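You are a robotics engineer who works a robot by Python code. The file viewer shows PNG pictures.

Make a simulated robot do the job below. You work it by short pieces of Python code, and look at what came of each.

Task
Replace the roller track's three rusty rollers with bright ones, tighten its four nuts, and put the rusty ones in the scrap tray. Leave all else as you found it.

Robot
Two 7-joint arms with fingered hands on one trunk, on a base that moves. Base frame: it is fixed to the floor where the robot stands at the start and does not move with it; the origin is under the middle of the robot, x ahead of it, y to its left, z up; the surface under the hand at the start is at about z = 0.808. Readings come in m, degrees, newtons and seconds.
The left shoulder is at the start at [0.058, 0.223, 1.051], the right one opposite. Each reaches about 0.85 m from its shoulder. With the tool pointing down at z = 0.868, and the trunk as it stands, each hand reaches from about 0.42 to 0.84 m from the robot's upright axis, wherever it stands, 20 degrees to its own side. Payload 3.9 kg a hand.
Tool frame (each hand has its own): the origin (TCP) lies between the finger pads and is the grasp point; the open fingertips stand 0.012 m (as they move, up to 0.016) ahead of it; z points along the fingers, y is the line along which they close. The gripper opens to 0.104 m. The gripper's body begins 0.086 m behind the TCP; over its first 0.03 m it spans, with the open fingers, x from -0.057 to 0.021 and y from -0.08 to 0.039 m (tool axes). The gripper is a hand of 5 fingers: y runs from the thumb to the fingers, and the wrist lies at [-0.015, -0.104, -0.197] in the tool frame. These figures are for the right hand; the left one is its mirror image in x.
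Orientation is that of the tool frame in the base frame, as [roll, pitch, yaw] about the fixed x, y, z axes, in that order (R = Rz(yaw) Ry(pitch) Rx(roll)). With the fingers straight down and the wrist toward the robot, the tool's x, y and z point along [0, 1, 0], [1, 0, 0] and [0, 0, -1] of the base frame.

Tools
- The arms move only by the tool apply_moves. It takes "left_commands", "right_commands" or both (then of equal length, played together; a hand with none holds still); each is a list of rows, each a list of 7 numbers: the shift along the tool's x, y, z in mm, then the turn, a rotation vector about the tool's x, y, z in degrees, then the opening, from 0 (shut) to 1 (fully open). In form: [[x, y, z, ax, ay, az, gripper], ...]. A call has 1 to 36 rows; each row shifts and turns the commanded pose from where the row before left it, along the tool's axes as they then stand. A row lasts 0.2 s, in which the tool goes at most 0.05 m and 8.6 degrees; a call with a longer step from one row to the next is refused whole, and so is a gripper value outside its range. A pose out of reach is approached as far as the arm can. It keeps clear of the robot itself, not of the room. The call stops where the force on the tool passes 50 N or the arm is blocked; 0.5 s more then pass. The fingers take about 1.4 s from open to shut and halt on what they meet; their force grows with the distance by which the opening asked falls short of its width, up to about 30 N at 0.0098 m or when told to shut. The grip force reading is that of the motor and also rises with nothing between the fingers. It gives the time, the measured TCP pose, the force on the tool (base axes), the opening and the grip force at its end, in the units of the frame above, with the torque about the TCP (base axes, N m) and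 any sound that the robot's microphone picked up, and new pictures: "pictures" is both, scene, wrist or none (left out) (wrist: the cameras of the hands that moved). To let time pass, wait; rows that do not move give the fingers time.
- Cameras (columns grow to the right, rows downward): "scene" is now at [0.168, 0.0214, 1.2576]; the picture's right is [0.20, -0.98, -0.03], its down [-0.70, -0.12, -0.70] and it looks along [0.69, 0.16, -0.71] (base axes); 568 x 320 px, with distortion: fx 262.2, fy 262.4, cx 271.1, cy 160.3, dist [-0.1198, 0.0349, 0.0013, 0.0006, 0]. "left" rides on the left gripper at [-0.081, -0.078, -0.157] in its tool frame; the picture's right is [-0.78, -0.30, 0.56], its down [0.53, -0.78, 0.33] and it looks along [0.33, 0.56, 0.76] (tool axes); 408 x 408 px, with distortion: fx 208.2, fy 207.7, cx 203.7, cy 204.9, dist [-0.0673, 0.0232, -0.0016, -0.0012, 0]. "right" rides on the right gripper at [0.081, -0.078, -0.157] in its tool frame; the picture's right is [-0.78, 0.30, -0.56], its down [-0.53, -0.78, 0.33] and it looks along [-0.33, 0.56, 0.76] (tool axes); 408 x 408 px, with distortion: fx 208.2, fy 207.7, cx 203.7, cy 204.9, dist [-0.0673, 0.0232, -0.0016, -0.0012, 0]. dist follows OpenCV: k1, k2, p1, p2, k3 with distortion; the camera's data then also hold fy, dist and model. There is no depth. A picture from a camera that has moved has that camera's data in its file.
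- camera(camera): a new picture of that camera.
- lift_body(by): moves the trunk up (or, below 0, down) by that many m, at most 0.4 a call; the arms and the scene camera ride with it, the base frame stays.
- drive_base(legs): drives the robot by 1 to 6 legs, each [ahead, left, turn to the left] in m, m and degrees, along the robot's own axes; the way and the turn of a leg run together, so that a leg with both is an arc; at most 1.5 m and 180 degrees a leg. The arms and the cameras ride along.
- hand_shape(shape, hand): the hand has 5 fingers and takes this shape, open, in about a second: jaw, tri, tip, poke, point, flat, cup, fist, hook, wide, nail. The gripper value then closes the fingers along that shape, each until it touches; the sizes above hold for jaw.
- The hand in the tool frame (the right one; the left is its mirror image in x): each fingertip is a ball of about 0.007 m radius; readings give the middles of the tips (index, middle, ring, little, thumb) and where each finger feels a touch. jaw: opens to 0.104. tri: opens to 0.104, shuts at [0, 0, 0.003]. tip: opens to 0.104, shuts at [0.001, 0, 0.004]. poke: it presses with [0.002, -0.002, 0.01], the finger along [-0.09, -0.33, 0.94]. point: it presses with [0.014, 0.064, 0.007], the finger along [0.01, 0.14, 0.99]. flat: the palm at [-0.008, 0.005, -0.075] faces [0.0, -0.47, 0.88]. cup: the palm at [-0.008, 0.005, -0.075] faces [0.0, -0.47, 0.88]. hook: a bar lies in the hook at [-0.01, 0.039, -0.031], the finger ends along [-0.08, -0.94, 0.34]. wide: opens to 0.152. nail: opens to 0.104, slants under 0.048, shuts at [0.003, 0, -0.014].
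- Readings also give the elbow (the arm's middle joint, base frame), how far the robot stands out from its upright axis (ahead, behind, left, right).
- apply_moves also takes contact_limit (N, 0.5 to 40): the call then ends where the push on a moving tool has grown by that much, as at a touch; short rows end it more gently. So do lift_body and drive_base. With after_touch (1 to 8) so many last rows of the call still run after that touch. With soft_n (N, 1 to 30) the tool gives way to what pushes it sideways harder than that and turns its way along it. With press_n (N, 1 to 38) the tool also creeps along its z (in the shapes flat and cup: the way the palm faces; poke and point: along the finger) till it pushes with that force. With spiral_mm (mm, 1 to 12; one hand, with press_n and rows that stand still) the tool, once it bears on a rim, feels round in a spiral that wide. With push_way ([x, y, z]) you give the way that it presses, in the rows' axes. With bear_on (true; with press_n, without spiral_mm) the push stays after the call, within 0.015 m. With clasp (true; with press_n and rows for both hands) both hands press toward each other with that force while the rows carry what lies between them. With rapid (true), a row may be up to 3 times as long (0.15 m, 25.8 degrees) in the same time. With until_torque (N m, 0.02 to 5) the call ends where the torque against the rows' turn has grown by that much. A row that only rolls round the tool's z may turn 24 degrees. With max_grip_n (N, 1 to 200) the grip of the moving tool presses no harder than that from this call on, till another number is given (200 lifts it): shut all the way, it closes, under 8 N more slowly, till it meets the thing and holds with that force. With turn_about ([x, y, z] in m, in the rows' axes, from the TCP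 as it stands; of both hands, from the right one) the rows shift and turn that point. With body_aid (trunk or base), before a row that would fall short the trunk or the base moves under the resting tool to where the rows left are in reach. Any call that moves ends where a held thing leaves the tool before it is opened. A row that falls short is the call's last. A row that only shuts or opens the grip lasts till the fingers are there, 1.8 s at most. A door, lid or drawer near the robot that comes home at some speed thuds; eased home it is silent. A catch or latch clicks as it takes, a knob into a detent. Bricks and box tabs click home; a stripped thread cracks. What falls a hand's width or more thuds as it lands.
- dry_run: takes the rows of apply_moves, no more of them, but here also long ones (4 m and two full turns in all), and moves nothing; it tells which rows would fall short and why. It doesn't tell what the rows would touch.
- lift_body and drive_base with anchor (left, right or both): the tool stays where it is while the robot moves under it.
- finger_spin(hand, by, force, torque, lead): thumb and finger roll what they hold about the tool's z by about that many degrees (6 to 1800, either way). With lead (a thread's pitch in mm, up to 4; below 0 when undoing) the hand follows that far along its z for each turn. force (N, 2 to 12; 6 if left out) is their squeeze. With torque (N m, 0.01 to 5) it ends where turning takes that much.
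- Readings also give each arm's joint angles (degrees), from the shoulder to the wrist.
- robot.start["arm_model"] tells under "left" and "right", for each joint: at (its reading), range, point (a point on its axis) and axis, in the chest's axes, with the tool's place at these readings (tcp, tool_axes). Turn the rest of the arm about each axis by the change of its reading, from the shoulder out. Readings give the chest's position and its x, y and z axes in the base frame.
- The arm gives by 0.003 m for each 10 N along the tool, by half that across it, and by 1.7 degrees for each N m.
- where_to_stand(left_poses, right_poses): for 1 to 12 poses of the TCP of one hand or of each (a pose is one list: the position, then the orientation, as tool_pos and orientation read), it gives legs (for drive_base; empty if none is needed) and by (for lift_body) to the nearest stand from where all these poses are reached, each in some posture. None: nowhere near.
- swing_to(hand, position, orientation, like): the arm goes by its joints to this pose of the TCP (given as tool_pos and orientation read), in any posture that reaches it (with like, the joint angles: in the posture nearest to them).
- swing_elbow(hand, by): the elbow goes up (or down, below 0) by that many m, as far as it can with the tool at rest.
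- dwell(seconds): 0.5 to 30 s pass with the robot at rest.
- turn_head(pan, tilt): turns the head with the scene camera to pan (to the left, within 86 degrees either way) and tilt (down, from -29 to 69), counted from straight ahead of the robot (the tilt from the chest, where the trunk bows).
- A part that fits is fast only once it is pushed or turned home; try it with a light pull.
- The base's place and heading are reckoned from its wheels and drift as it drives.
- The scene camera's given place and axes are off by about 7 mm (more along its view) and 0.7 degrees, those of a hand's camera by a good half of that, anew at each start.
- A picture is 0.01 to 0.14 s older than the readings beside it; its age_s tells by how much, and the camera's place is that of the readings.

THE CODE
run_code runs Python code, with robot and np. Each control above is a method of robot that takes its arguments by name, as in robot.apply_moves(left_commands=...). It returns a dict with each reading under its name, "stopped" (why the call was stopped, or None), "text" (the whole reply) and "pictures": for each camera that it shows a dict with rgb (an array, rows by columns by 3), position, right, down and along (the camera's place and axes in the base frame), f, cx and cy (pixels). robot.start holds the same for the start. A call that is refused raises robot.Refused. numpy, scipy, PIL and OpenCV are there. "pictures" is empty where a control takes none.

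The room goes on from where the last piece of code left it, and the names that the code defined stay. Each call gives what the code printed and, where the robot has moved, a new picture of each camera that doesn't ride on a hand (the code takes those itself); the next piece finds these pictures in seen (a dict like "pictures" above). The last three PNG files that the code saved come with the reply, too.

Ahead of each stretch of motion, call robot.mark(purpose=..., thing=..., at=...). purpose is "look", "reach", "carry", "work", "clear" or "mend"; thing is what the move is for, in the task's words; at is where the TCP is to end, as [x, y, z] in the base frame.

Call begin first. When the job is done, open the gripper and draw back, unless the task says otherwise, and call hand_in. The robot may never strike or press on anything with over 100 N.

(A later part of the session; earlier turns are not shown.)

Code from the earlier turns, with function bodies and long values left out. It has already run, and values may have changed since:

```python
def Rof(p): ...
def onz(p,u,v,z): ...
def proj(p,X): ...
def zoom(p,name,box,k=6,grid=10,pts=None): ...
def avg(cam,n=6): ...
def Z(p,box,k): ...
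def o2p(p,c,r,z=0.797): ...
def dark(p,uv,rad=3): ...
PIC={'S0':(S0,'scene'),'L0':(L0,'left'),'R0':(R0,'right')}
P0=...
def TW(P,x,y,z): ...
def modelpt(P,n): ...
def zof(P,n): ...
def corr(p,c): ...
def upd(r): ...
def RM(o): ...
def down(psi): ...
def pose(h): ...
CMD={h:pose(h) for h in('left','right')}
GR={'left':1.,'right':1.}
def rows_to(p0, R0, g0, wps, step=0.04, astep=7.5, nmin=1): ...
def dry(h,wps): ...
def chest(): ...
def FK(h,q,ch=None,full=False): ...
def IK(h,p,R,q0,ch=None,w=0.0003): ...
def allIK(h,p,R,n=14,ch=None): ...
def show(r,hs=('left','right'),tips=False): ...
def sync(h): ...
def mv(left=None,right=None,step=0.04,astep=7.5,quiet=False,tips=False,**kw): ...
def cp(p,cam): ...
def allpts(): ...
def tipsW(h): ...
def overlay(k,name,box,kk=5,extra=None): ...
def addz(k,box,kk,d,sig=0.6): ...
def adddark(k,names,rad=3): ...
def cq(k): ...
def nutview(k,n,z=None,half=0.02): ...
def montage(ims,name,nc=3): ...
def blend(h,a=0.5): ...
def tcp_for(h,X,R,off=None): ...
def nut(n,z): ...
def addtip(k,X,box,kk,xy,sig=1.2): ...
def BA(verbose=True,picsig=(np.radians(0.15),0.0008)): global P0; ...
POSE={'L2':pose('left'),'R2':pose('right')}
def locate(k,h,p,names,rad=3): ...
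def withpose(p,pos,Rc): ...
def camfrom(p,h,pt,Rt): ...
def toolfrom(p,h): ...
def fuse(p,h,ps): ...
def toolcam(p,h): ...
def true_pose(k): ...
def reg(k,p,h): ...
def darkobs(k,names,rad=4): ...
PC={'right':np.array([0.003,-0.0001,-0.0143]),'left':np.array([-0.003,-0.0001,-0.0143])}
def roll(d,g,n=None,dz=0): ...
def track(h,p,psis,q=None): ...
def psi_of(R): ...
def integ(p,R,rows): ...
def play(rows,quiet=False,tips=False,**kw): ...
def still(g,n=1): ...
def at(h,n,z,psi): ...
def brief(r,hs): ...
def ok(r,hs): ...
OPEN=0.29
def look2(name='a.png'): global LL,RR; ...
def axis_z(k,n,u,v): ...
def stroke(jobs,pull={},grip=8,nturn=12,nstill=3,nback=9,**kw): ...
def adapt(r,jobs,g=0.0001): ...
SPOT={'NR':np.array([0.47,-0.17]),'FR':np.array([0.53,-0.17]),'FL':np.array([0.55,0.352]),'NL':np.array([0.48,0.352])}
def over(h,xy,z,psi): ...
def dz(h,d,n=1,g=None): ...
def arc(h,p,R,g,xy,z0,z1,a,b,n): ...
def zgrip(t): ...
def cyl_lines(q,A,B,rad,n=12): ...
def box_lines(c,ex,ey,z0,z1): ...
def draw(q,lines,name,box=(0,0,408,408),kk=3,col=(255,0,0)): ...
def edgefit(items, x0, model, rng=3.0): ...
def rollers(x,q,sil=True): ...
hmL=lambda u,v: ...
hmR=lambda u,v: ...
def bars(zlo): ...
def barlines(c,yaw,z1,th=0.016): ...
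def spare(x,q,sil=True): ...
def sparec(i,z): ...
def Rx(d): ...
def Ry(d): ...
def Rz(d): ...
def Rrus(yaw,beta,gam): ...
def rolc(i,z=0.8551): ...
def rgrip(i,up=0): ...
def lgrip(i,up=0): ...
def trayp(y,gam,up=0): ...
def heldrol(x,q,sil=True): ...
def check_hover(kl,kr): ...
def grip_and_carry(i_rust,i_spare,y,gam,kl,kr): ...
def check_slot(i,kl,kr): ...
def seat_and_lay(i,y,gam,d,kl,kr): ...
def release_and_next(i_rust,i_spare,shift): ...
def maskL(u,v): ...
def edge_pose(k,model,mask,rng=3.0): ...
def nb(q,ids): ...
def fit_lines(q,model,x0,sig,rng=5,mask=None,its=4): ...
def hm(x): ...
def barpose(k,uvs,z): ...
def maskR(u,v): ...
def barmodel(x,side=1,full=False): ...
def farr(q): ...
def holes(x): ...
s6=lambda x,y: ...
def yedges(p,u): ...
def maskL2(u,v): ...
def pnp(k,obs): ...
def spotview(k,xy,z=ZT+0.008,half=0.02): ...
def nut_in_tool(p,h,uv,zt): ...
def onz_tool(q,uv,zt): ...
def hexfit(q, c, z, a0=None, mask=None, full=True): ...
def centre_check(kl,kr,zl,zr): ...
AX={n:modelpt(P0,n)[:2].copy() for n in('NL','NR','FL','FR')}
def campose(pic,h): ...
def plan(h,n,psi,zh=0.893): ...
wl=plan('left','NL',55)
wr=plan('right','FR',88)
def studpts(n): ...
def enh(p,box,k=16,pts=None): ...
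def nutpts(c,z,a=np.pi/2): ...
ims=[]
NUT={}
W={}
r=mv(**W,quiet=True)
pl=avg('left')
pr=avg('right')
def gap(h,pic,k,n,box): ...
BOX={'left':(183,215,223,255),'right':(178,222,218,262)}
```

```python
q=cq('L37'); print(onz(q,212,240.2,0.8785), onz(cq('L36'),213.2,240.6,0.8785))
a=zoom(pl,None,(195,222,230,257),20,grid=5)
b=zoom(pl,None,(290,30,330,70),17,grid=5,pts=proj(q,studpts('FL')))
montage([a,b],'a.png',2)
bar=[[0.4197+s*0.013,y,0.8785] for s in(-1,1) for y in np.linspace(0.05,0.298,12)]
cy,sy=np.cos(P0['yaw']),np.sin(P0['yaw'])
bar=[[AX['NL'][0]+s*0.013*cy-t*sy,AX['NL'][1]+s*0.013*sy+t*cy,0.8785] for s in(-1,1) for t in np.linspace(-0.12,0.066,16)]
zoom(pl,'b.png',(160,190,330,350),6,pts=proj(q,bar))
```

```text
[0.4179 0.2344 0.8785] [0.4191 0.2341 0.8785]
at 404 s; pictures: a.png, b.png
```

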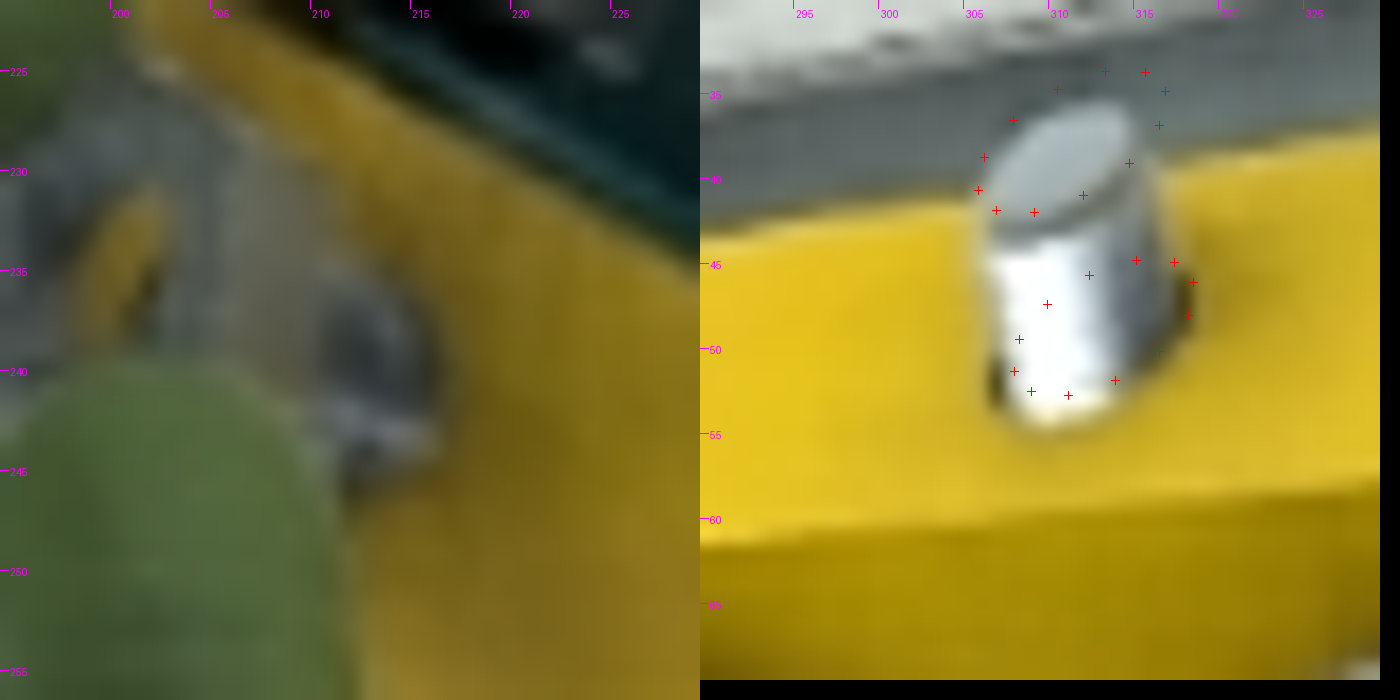

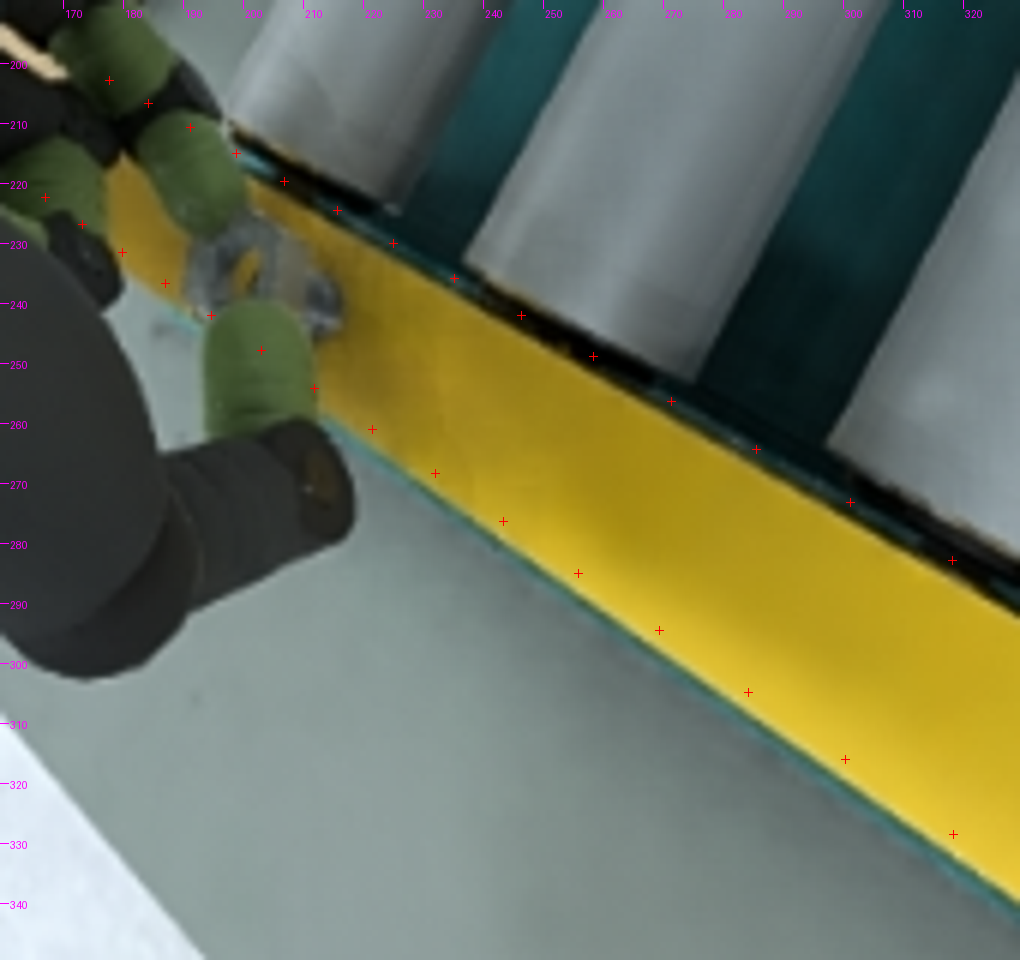

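```python
robot.mark(purpose='carry',thing='nuts',at=[0.637,-0.018,0.876])
pL=CMD['left'][0]+[-0.0005,-0.0007,0]; pR=CMD['right'][0]+[-0.0004,-0.0002,0]
r=mv(left=[(pL+[0,0,-0.0025],None,0,1),(pL+[0,0,-0.0135],None,0,6)],right=[(pR+[0,0,-0.001],None,0,1),(pR+[0,0,-0.012],None,0,6)],contact_limit=2,tips=True)
look2()
```

```text
t 405.5 stopped: stopped in row 7 (left hand): the force on the tool changed by as much as was asked; the commanded pose now lies on the row's line, as far along as the tool got
left tool_pos=[0.417, 0.2375, 0.8758] orientation=[-179.8, -0.1, 144.9] contact_force=[-0.9, 0.0, 0.7] torque=[0.0, -0.02, 0.01] grip_width=0.0124 grip_force=5.9
  tips [[-0.0033, 0.0129, -0.0131], [0.0083, -0.0033, -0.0577], [0.0244, -0.0035, -0.0661], [0.0366, -0.0058, -0.0694], [-0.0025, -0.0155, -0.014]] q [122.1, 46.6, -112.3, 131.9, 73.3, -103.0, 136.3]
right tool_pos=[0.637, -0.0177, 0.8782] orientation=[179.9, 0.1, 177.9] contact_force=[-0.5, 2.6, -2.4] torque=[-0.02, -0.03, 0.04] grip_width=0.0132 grip_force=6.0
  tips [[0.0037, 0.0135, -0.0139], [-0.0092, -0.0027, -0.0577], [-0.0248, -0.0043, -0.0662], [-0.0367, -0.0052, -0.0702], [0.0032, -0.0149, -0.0147]] q [93.8, 10.3, -70.9, 43.9, 104.2, -77.8, -57.6]
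  | left_touch: [[-0.0012, 0.0068, -0.011], -, -, -, [-0.0029, -0.0105, -0.0143]]
  | right_touch: [[0.0011, 0.0075, -0.0106], -, -, -, [0.0022, -0.0087, -0.0137]]
  | left joints allow a turn about the tool's z of: [290.0, -40.0]
  | right joints allow a turn about the tool's z of: [160.0, -10.0]
  | stopped in row 7 (left hand): the force on the tool changed by as much as was asked; the commanded pose now lies on the row's line, as far along as the tool got
at 406 s; pictures: scene, a.png
```

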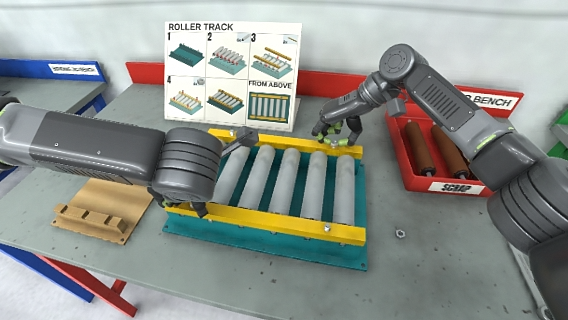

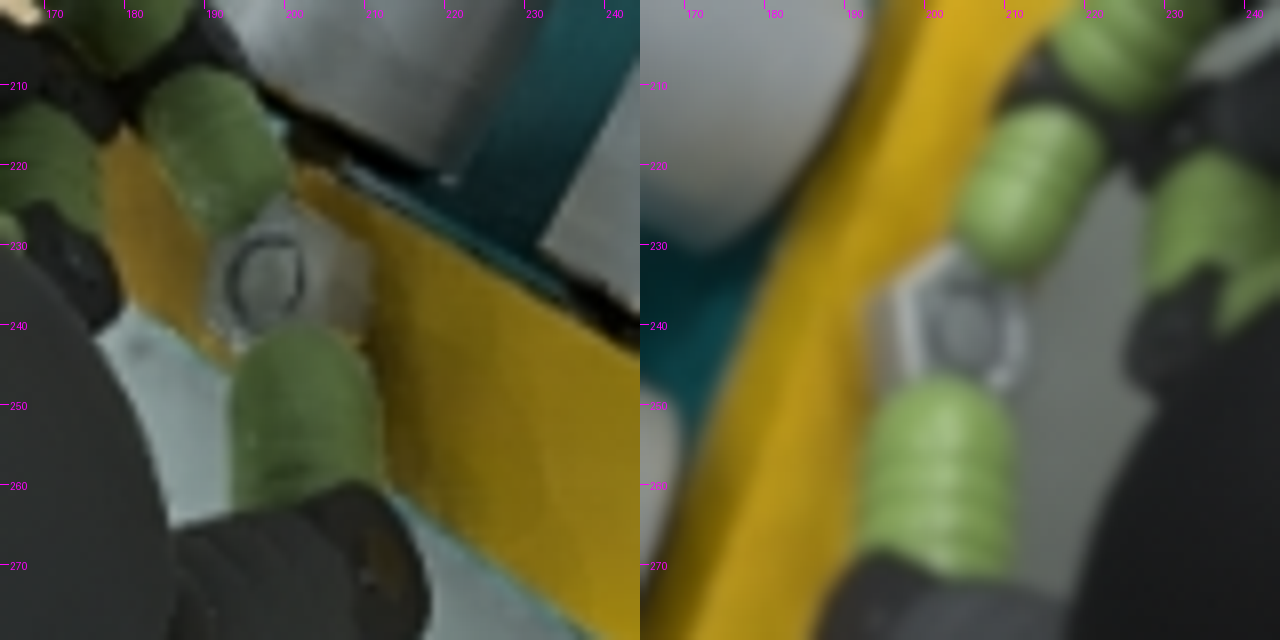

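```python
AX['FR']=np.array([0.6335,-0.0183]); AX['NL']=np.array([0.4192,0.2349]); AX0={n:v.copy() for n,v in AX.items()}
PC0={h:PC[h].copy() for h in PC}
def first(jobs,n=12,**kw):
    rows={}
    for h,(nm,b) in jobs.items():
        PC[h]=NUT[h].copy(); p,R=CMD[h]; a=psi_of(R)
        rows[h],_,_=arc(h,p,R,0,AX[nm],p[2],p[2]-0.0005,a,b,n); rows[h]+=still(0,3); PC[h]=PC0[h].copy()
    r=play(rows,quiet=True,**kw); brief(r,jobs); return r
robot.mark(purpose='work',thing='nuts',at=[0.635,-0.018,0.876])
r=first({'left':('NL',-88),'right':('FR',-52)},press_n=2,max_grip_n=7)
print(r['left_orientation'],r['right_orientation'])
look2()
```

```text
t 409 
  l pos [0.4217, 0.2348, 0.875] F [0.67, -1.41, 1.42] T [0.0, 0.01, 0.02] w 0.0126 gf 7.0 touch [[-0.0015, 0.0089, -0.0119], [-0.0023, -0.009, -0.0145]]
  r pos [0.6313, -0.0224, 0.8751] F [-0.68, -0.58, 2.03] T [-0.05, -0.03, 0.02] w 0.0131 gf 7.0 touch [[-0.0003, 0.007, -0.0098], [0.0033, -0.0092, -0.0146]]
[179.8, 0.2, 1.8] [179.9, 0.0, 38.0]
at 409 s; pictures: scene, a.png
```

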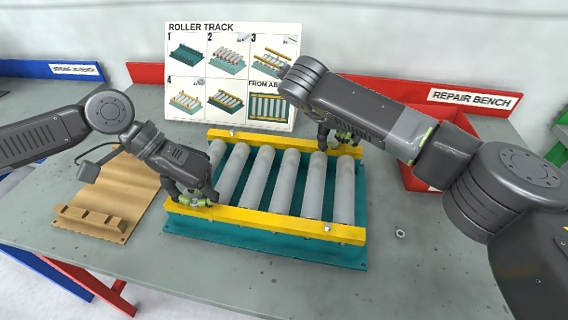

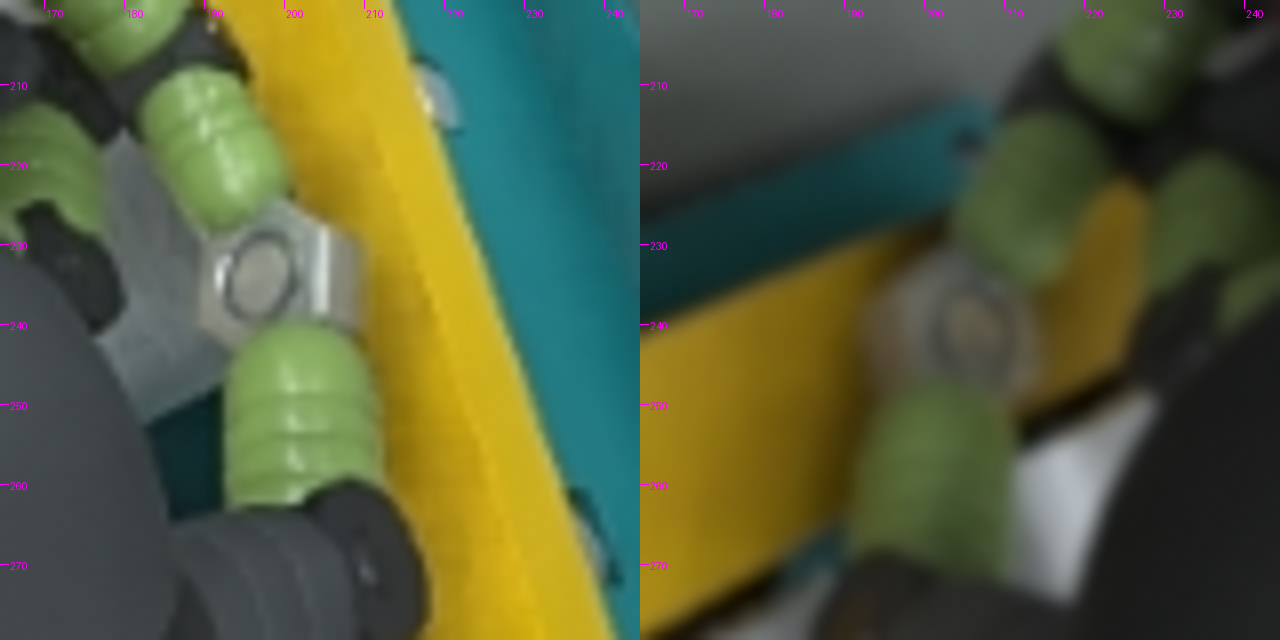

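```python
DONE={'NL':143/360,'FR':140/360}
def stroke2(jobs,z0,z1,pull=0,grip=8,nturn=9,nstill=2,nback=7,**kw):
    rows={}
    for h,(n,a,b) in jobs.items():
        p,R=CMD[h]; cur=psi_of(R); cur+=360*round(((a+b)/2-cur)/360)
        w=still(OPEN) if GR[h]<0.2 or len(jobs)>1 else []
        w2,p,R=arc(h,p,R,OPEN,AX[n],p[2],z0,cur,a,nback); w+=w2+still(OPEN)+still(0)
        w2,p,R=arc(h,p,R,0,AX[n],z0,z1,a,b,nturn); w+=w2
        if pull: w+=[[0,0,-pull*1000,0,0,0,0]]
        rows[h]=w+still(0,nstill)
    r=play(rows,quiet=True,max_grip_n=grip,**kw)
    if not r['stopped']:
        for h,(n,a,b) in jobs.items(): DONE[n]+=(a-b)/360
    print({n:round(DONE[n],2) for n,a,b in jobs.values()},{h:((pose(h)[0]-CMD[h][0])*1000).round(1).tolist() for h in jobs},{h:round(psi_of(pose(h)[1]),1) for h in jobs}); brief(r,jobs)
    for ln in r['text'].split('\n'):
        if 'short' in ln: print(ln)
    return r
for h in('left','right'): CMD[h]=(CMD[h][0],down(psi_of(CMD[h][1])))
J={'left':('NL',32,-88),'right':('FR',68,-52)}
r=stroke2(J,0.8755,0.8738)
if ok(r,J): r=stroke2(J,0.8750,0.8738,pull=0.002,nstill=4)
look2()
```

```text
{'NL': 0.73, 'FR': 0.72} {'left': [-0.1, -1.7, -0.7], 'right': [1.4, -0.7, 2.5]} {'left': np.float64(-87.6), 'right': np.float64(-52.0)}
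t 415 
  l pos [0.4221, 0.2332, 0.8731] F [-1.43, -1.58, 0.33] T [0.0, 0.0, 0.0] w 0.0111 gf 7.7 touch [[-0.0025, 0.0081, -0.0132], [-0.0022, -0.0092, -0.0157]]
  r pos [0.6326, -0.0209, 0.8763] F [0.23, -3.13, 1.31] T [-0.02, 0.02, 0.03] w 0.0110 gf 8.0 touch [[0.0012, 0.0078, -0.0089], [0.0019, -0.0086, -0.0138]]
{'NL': 1.06, 'FR': 1.06} {'left': [0.5, -1.4, -0.5], 'right': [0.6, 1.3, 0.6]} {'left': np.float64(-87.7), 'right': np.float64(-52.2)}
t 423 
  l pos [0.4227, 0.2335, 0.8753] F [0.68, -1.59, 0.11] T [0.02, 0.02, -0.01] w 0.0116 gf 8.1 touch [[-0.0028, 0.0084, -0.0126], [-0.0009, -0.0085, -0.0122]]
  r pos [0.6318, -0.0189, 0.8764] F [2.65, -3.04, -1.57] T [0.0, 0.01, 0.02] w 0.0117 gf 7.8 touch [[-0.0002, 0.0074, -0.0097], [0.002, -0.0087, -0.0135]]
at 423 s; pictures: scene, a.png
```

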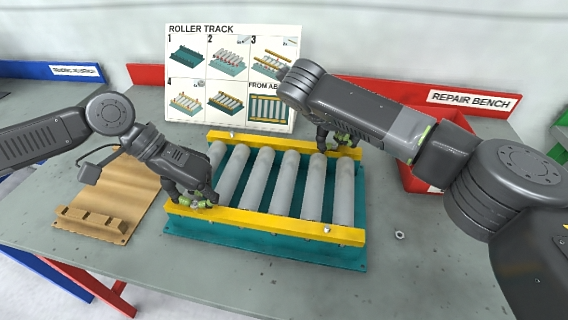

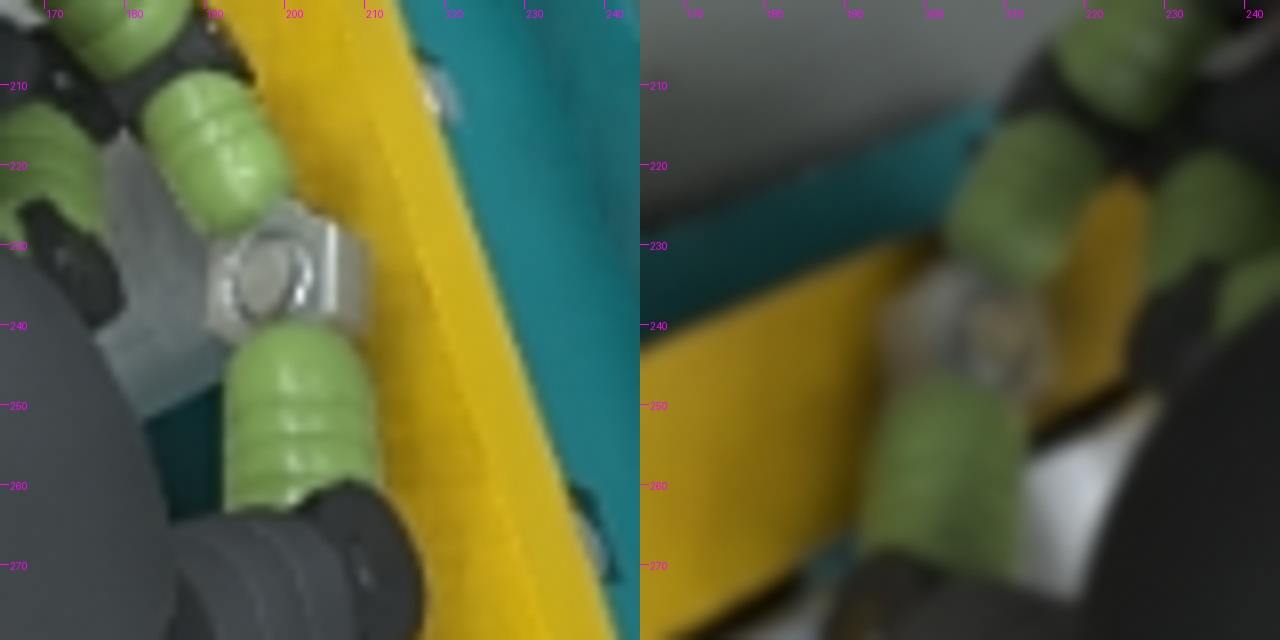

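```python
AX['FR']+= [0.0005,-0.0008]; AX['NL']+=[0,-0.0005]
for i in range(4):
    r=stroke2(J,0.8742,0.8738)
    if not ok(r,J) or max(abs(r[h+'_torque'][2]) for h in J)>0.08: break
look2()
```

```text
{'NL': 1.4, 'FR': 1.39} {'left': [-0.3, -0.5, 0.7], 'right': [1.4, 1.2, 2.6]} {'left': np.float64(-88.1), 'right': np.float64(-52.0)}
t 430 
  l pos [0.4219, 0.2339, 0.8745] F [0.34, 0.71, 1.0] T [0.0, 0.02, 0.0] w 0.0116 gf 8.2 touch [[-0.0024, 0.0083, -0.012], [-0.0011, -0.0101, -0.0117]]
  r pos [0.6331, -0.0198, 0.8764] F [-1.38, -3.11, 1.48] T [0.03, -0.03, 0.01] w 0.0110 gf 7.9 touch [[0.0, 0.0074, -0.0084], [0.001, -0.0088, -0.0116]]
{'NL': 1.73, 'FR': 1.72} {'left': [-0.6, -1.7, 1.4], 'right': [1.2, 1.6, 3.0]} {'left': np.float64(-87.9), 'right': np.float64(-52.0)}
t 436 
  l pos [0.4216, 0.2327, 0.8752] F [-1.7, 0.98, 0.65] T [0.01, 0.02, -0.01] w 0.0112 gf 8.0 touch [[-0.0024, 0.0071, -0.0122], [-0.0018, -0.0106, -0.0093]]
  r pos [0.6329, -0.0194, 0.8768] F [0.91, -3.56, 0.39] T [0.03, 0.01, 0.03] w 0.0114 gf 8.0 touch [[0.0, 0.0083, -0.0085], [0.0013, -0.0091, -0.0115]]
{'NL': 2.06, 'FR': 2.06} {'left': [1.0, -0.8, 2.3], 'right': [-0.5, 1.1, 3.1]} {'left': np.float64(-87.9), 'right': np.float64(-52.3)}
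t 443 
  l pos [0.4232, 0.2336, 0.8761] F [-4.13, -0.99, 0.84] T [0.07, -0.03, 0.04] w 0.0118 gf 7.5 touch [[-0.0026, 0.0085, -0.0096], [-0.0011, -0.0099, -0.009]]
  r pos [0.6312, -0.0199, 0.8769] F [0.6, -4.51, 0.25] T [0.04, 0.03, -0.03] w 0.0115 gf 8.5 touch [[-0.0008, 0.0078, -0.0079], [0.0003, -0.0095, -0.0093]]
{'NL': 2.4, 'FR': 2.39} {'left': [-0.1, 0.2, 3.6], 'right': [0.5, 1.6, 5.4]} {'left': np.float64(-88.0), 'right': np.float64(-52.3)}
t 450 
  l pos [0.4221, 0.2346, 0.8774] F [-4.06, 0.52, 1.11] T [0.03, -0.07, 0.02] w 0.0112 gf 8.1 touch [[-0.002, 0.0059, -0.0089], [-0.0015, -0.0089, -0.0083]]
  r pos [0.6322, -0.0194, 0.8792] F [1.58, -5.62, 0.74] T [0.02, -0.01, 0.02] w 0.0112 gf 7.4 touch [[-0.0002, 0.0078, -0.0075], [-0.0025, -0.0091, -0.0082]]
at 450 s; pictures: scene, a.png
```

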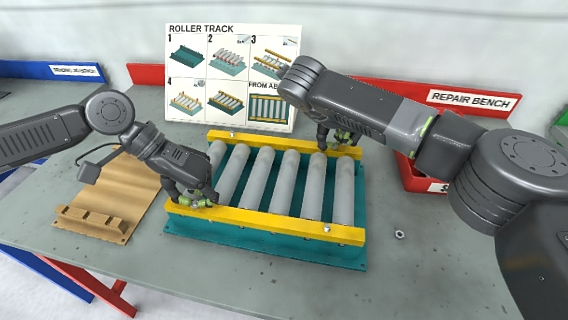

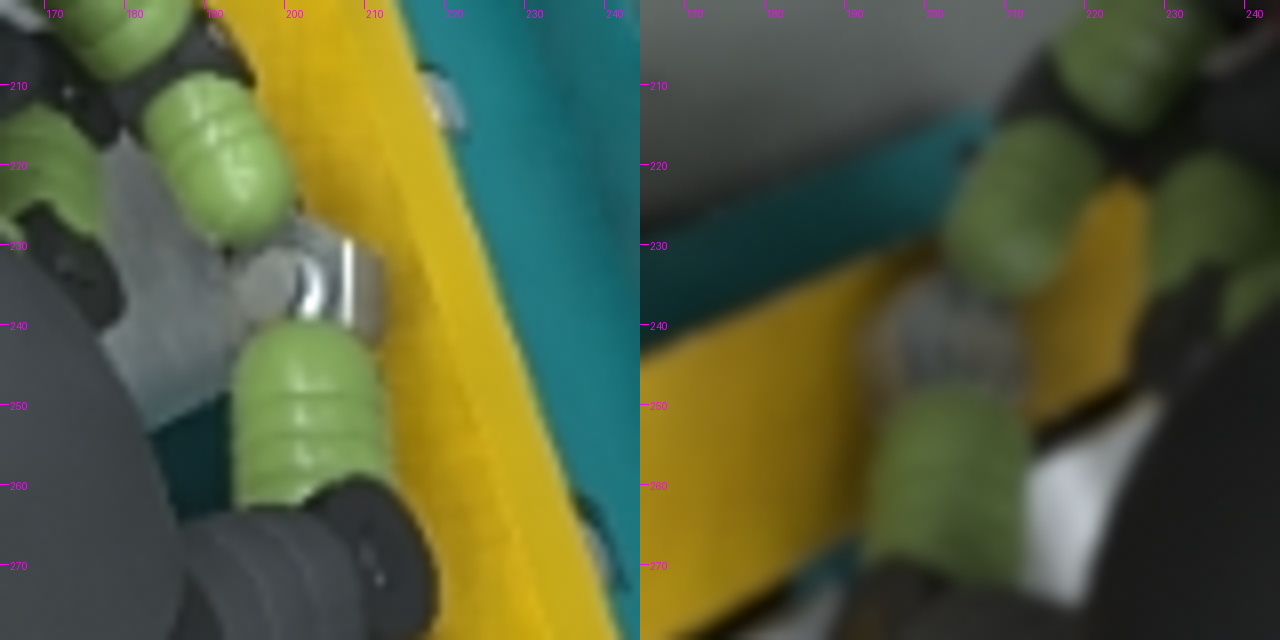

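```python
def back(jobs,z0,nback=7,pre=0.6):
    rows={}
    for h,(n,a,b) in jobs.items():
        p,R=CMD[h]; p=p+pre*(pose(h)[0]-p); CMD[h]=(p,R)
        cur=psi_of(R); cur+=360*round(((a+b)/2-cur)/360)
        w2,p,R=arc(h,p,R,OPEN,AX[n],p[2],z0+0.001,cur,a,nback); rows[h]=still(OPEN)+w2+still(OPEN)
    r=play(rows,quiet=True)
    print('back',{h:((pose(h)[0]-CMD[h][0])*1000).round(1).tolist() for h in jobs},{h:r[h+'_contact_force'] for h in jobs},r['stopped'])
    for h in jobs: CMD[h]=(CMD[h][0]+0.6*(pose(h)[0]-CMD[h][0]),CMD[h][1])
    return r
def turn(jobs,z0,z1,grip=8,nturn=9,nstill=2,**kw):
    rows={}
    for h,(n,a,b) in jobs.items():
        p,R=CMD[h]; cur=psi_of(R); cur+=360*round((a-cur)/360)
        w,p,R=arc(h,p,R,OPEN,AX[n],p[2],z0,cur,a,1); w+=still(0)
        w2,p,R=arc(h,p,R,0,AX[n],z0,z1,a,b,nturn); rows[h]=w+w2+still(0,nstill)
    r=play(rows,quiet=True,max_grip_n=grip,**kw)
    for h,(n,a,b) in jobs.items():
        e=psi_of(pose(h)[1]); e+=360*round((b-e)/360); DONE[n]+=(a-e)/360
    print({n:round(DONE[n],2) for n,a,b in jobs.values()},{h:((pose(h)[0]-CMD[h][0])*1000).round(1).tolist() for h in jobs},{h:round(float(psi_of(pose(h)[1])),1) for h in jobs}); brief(r,jobs)
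    for ln in r['text'].split('\n'):
        if 'short' in ln: print(ln)
    return r
r=back(J,0.8738)
r=turn(J,0.8738,0.8735,until_torque=0.12)
look2()
```

```text
back {'left': [-0.3, 0.8, -0.3], 'right': [-0.7, 4.1, 0.2]} {'left': [-0.7, 0.7, 0.4], 'right': [0.8, 0.1, 0.0]} None
{'NL': np.float64(2.73), 'FR': np.float64(2.72)} {'left': [0.3, -0.9, 2.7], 'right': [-1.7, 0.0, 1.0]} {'left': -87.8, 'right': -51.8}
t 457 
  l pos [0.4225, 0.2335, 0.8762] F [-3.48, -0.41, 1.18] T [0.01, -0.05, 0.0] w 0.0117 gf 7.5 touch [[-0.0021, 0.0071, -0.0098], [-0.0011, -0.0097, -0.0085]]
  r pos [0.63, -0.021, 0.8745] F [-2.76, -1.92, 2.45] T [0.0, -0.04, -0.03] w 0.0115 gf 7.8 touch [[0.0011, 0.0082, -0.0086], [0.0023, -0.0089, -0.0107]]
at 457 s; pictures: scene, a.png
```

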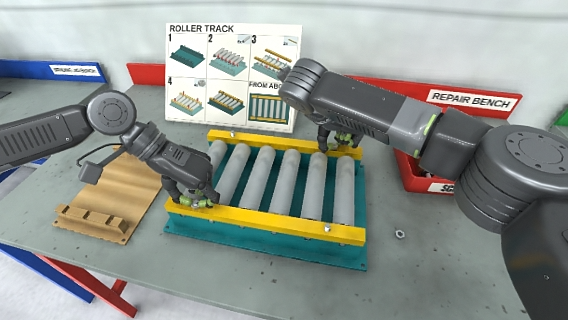

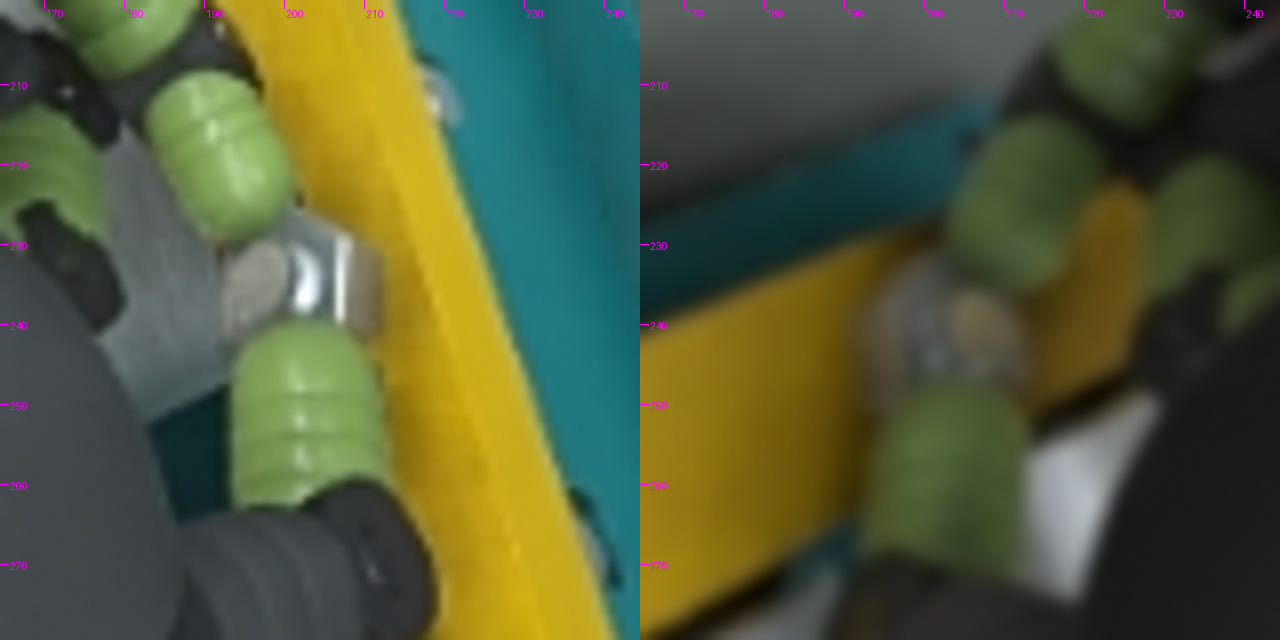

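```python
AX['NL']+=[-0.0007,0]; AX['FR']+=[-0.0003,0]
r=back(J,0.8736)
r=turn(J,0.8736,0.8726,until_torque=0.12,nturn=12)
look2()
```

```text
back {'left': [1.2, 0.0, -2.0], 'right': [0.5, 1.0, -0.5]} {'left': [0.1, -0.3, 0.8], 'right': [-0.4, -0.1, 0.2]} None
{'NL': np.float64(3.06), 'FR': np.float64(3.06)} {'left': [-0.2, 0.6, 0.9], 'right': [-0.3, -0.1, 1.6]} {'left': -87.9, 'right': -52.1}
t 465 
  l pos [0.4213, 0.235, 0.8735] F [3.19, 0.1, 0.16] T [0.09, -0.01, 0.03] w 0.0113 gf 8.0 touch [[-0.003, 0.0071, -0.0115], [0.0008, -0.0092, -0.0091]]
  r pos [0.6311, -0.0211, 0.8742] F [-5.14, -0.99, 4.7] T [0.02, -0.07, 0.07] w 0.0110 gf 7.8 touch [[-0.0004, 0.0081, -0.0082], [0.0036, -0.01, -0.0096]]
at 465 s; pictures: scene, a.png
```

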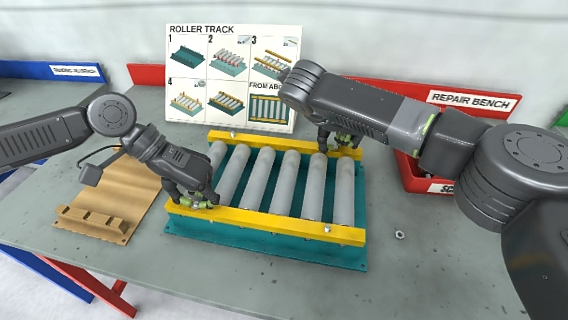

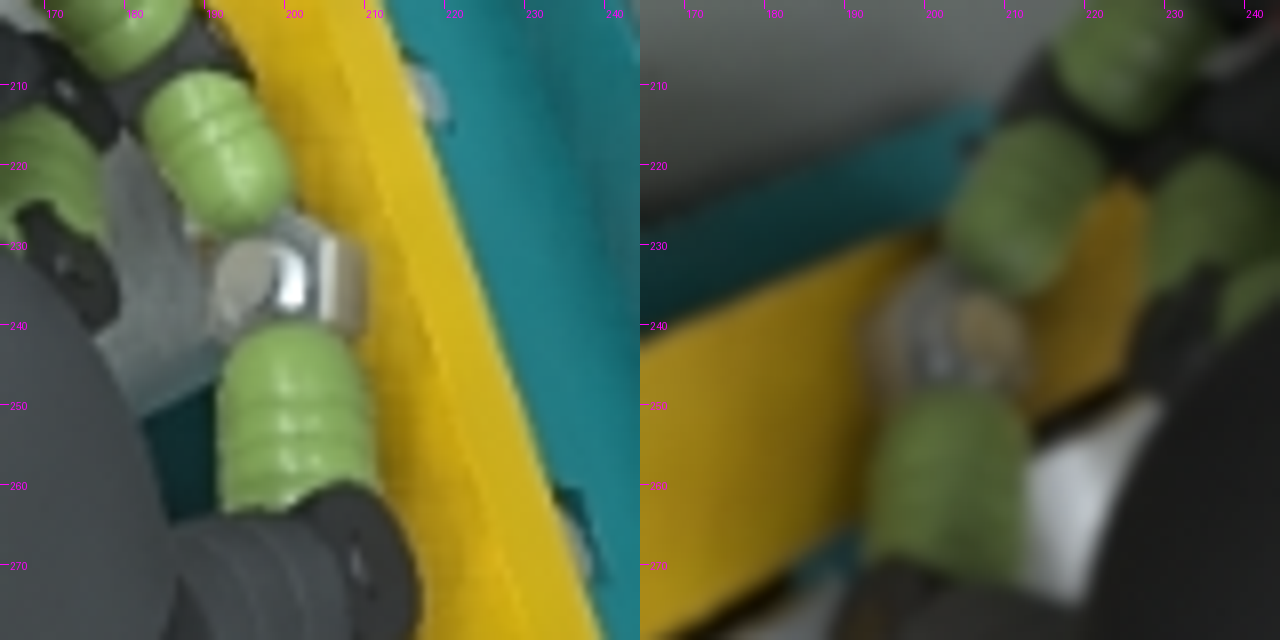

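```python
AX['NL']+=[0.0004,0]; AX['FR']+=[-0.0006,0]
r=back(J,0.8736)
r=turn(J,0.8736,0.8728,until_torque=0.12,nturn=16)
look2()
```

```text
back {'left': [-1.4, -1.2, -0.2], 'right': [2.3, 1.6, -1.2]} {'left': [0.4, -0.6, -1.0], 'right': [-0.5, 0.1, 0.6]} None
{'NL': np.float64(3.39), 'FR': np.float64(3.39)} {'left': [0.0, 0.0, 0.0], 'right': [0.0, 0.0, 0.0]} {'left': -87.0, 'right': -50.7}
t 476 stopped in row 19 (right hand): the torque grew by the amount asked; the commanded pose is now the measured one
  l pos [0.4216, 0.2336, 0.8755] F None T [0.02, 0.01, 0.0] w 0.0121 gf 7.8 touch [[-0.0014, 0.0073, -0.0077], [-0.005, -0.01, -0.0096]]
  r pos [0.6267, -0.0248, 0.8737] F None T [0.01, -0.03, 0.1] w 0.0116 gf 8.1 touch [[0.0056, 0.0063, -0.0107], [0.0062, -0.0087, -0.0096]]
at 476 s; pictures: scene, a.png
```

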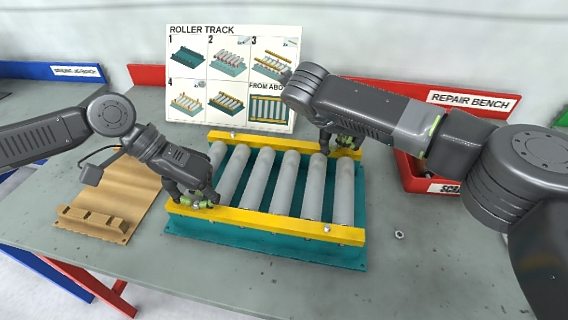

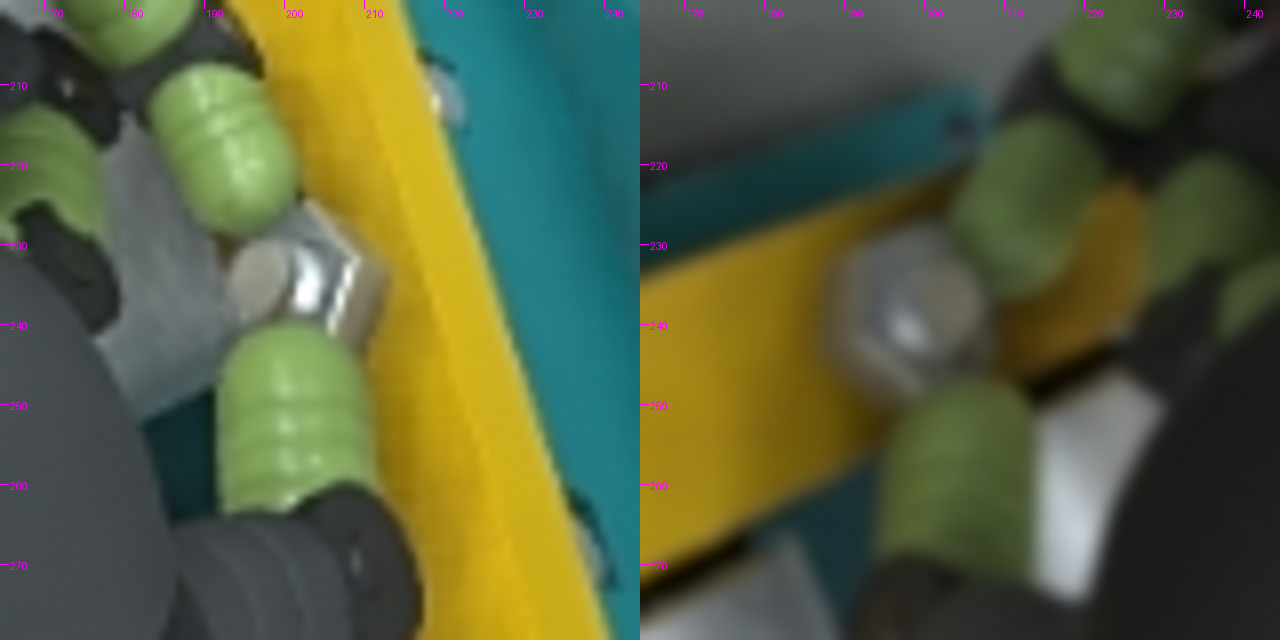

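```python
robot.mark(purpose='clear',thing='nuts',at=[0.627,-0.025,0.90])
for h in('left','right'): CMD[h]=(CMD[h][0],down(psi_of(CMD[h][1])))
r=play({h:still(OPEN)+[[0,0,-10,0,0,0,OPEN],[0,0,-17,0,0,0,OPEN]] for h in('left','right')},quiet=True); brief(r,('left','right'))
pl=avg('left'); pr=avg('right'); reg('L38',pl,'left'); reg('R42',pr,'right')
montage([nutview('L38','NL'),nutview('R42','FR'),zoom(pl,None,(190,215,240,265),8),zoom(pr,None,(160,220,210,270),8)],'a.png',2)
```

```text
t 479 
  l pos [0.4244, 0.2345, 0.9027] F None T [0.02, -0.05, 0.0] w 0.0311 gf 0.1 touch []
  r pos [0.6275, -0.0235, 0.899] F None T [-0.02, 0.01, 0.0] w 0.0305 gf 0.1 touch []
at 479 s; pictures: scene, a.png
```

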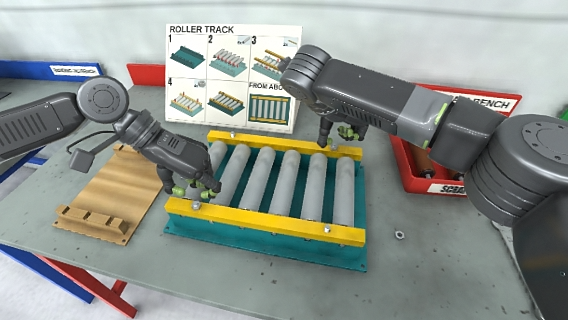

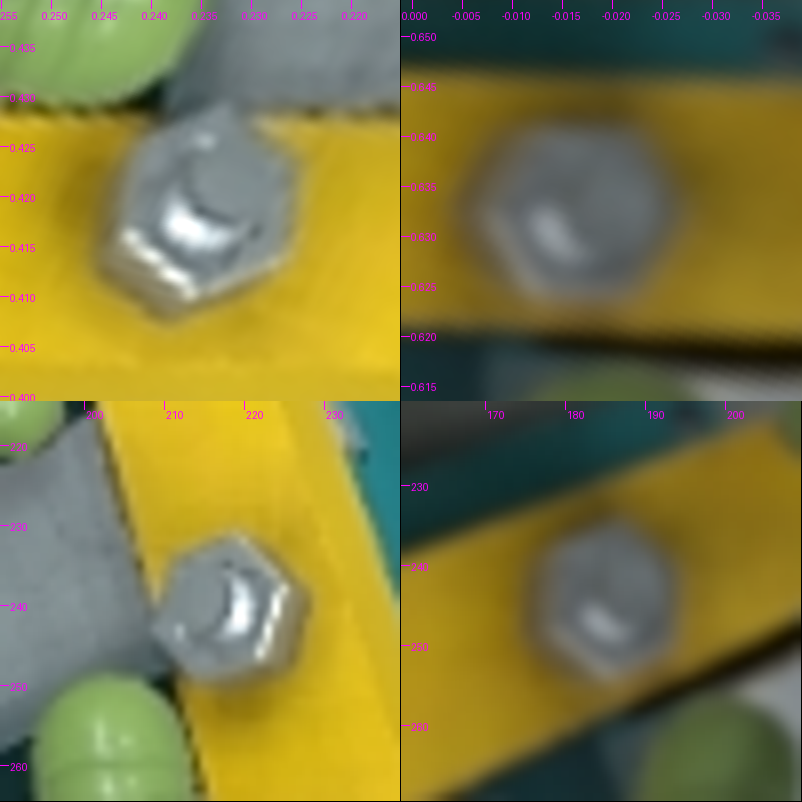

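```python
SPOT['FL']=np.array([0.5511,0.3444])
pL,RL=over('left',SPOT['FL'],0.808,-1.5); pR,RR_=over('right',SPOT['NR'],0.808,29)
robot.mark(purpose='reach',thing='nuts',at=[float(v) for v in pR])
wl=[(np.array([0.45,0.265,0.915]),down(-67),0.26,3),(np.array([pL[0]-0.005,pL[1]-0.003,0.905]),down(-8),0.26,8),(pL+[0,0,0.05],RL,0.26,2),(pL,RL,0.26,3),(pL,RL,0.26,2)]
wr=[(np.array([0.60,-0.05,0.912]),down(-32),0.26,3),(np.array([pR[0]+0.01,pR[1]+0.005,0.90]),down(24),0.26,8),(pR+[0,0,0.05],RR_,0.26,2),(pR,RR_,0.26,3),(pR,RR_,0.26,2)]
print(dry('left',wl)); print(dry('right',wr))
r=mv(left=wl,right=wr,quiet=True); brief(r,('left','right'))
pl=avg('left'); pr=avg('right'); reg('L39',pl,'left'); reg('R43',pr,'right')
for k,n,a in(('L39','FL',-2),('R43','NR',29)):
    h=PIC[k][1]; q=cq(k); qt=toolcam(PIC[k][0],h); R=Rof(q).T@Rof(qt); p=q['position']-R@qt['position']
    x,m=hexfit(q,SPOT[n],0.8083,np.radians(a)); print(n,x[:2],np.degrees(x[2]),'pinch',(p+R@PC[h]).round(4),'cmd',(CMD[h][0]+CMD[h][1]@PC[h]).round(4))
look2()
```

```text
every row is in reach
left fingertips at the last pose, as now bent (base frame): [[0.573, 0.344, 0.821], [0.547, 0.356, 0.854], [0.545, 0.372, 0.862], [0.544, 0.384, 0.869], [0.528, 0.346, 0.822]]
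every row is in reach
right fingertips at the last pose, as now bent (base frame): [[0.489, -0.158, 0.822], [0.471, -0.179, 0.855], [0.477, -0.196, 0.864], [0.481, -0.206, 0.87], [0.45, -0.18, 0.823]]
t 483 
  l pos [0.554, 0.3461, 0.8063] F [-0.23, -0.11, -0.02] T [0.02, 0.0, 0.0] w 0.0259 gf 0.1 touch []
  r pos [0.471, -0.1704, 0.808] F [0.04, -0.17, 0.08] T [0.02, 0.0, -0.01] w 0.0263 gf 0.1 touch []
n 35 med 0.51
FL [0.5506 0.3442] -0.7016427676709881 pinch [0.554  0.3417 0.8202] cmd [0.5511 0.3444 0.8223]
n 40 med 0.53
NR [ 0.4689 -0.169 ] 26.378004499475367 pinch [ 0.4699 -0.1678  0.822 ] cmd [ 0.4692 -0.1686  0.8223]
at 483 s; pictures: scene, a.png
```

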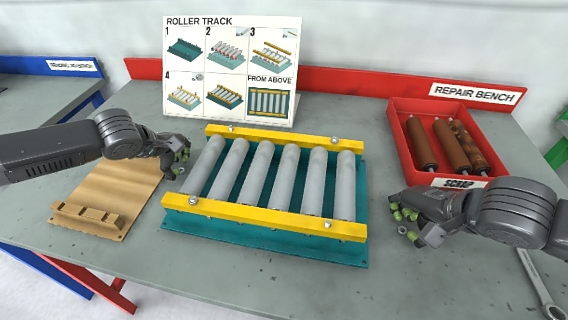

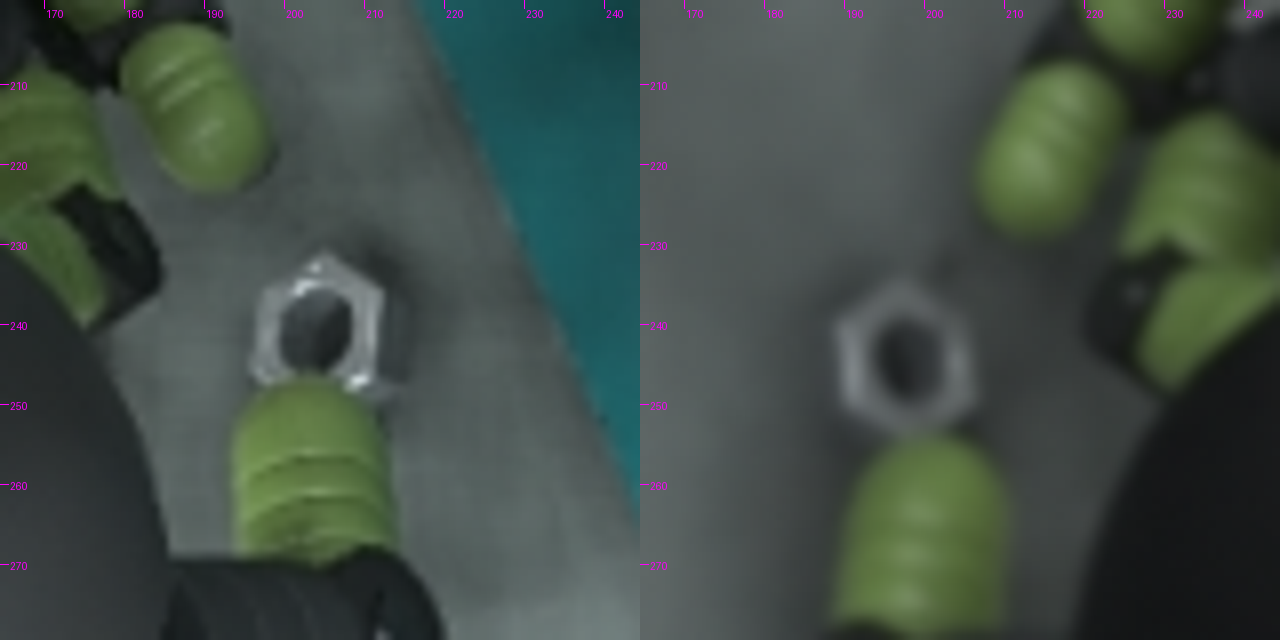

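```python
pL=CMD['left'][0]+[-0.003,0.002,0]; pR=CMD['right'][0]+[-0.001,-0.001,0]
r=mv(left=[(pL+[0,0,-0.003],down(-1),None,1),(pL+[0,0,-0.011],None,None,2)],right=[(pR+[0,0,-0.004],down(27),None,1),(pR+[0,0,-0.012],None,None,2)],quiet=True)
r=play({'left':still(0.26,4),'right':still(0.26,4)},press_n=3,quiet=True); brief(r,('left','right'))
r=play({'left':still(0,3),'right':still(0,3)},press_n=3,max_grip_n=5,quiet=True); brief(r,('left','right'))
look2()
```

```text
t 486 
  l pos [0.5501, 0.3501, 0.7927] F [0.14, -0.1, 1.75] T [0.01, 0.04, -0.02] w 0.0269 gf 0.0 touch [[-0.0065, 0.0155, -0.0069], [-0.0011, -0.022, -0.0066]]
  r pos [0.4702, -0.1703, 0.793] F [0.38, 0.1, 1.17] T [0.01, -0.01, 0.0] w 0.0271 gf 0.0 touch [[0.006, 0.0158, -0.0075]]
t 487 
  l pos [0.5503, 0.3501, 0.7923] F [0.4, 0.1, 3.01] T [0.0, -0.04, 0.02] w 0.0153 gf 5.8 touch [[-0.005, 0.0126, -0.0113], [-0.0026, -0.01, -0.0144]]
  r pos [0.4706, -0.1707, 0.7904] F [1.13, 0.2, 3.31] T [0.06, -0.08, -0.03] w 0.0152 gf 4.8 touch [[0.0036, 0.0106, -0.011], [0.0031, -0.0091, -0.0147]]
at 487 s; pictures: scene, a.png
```

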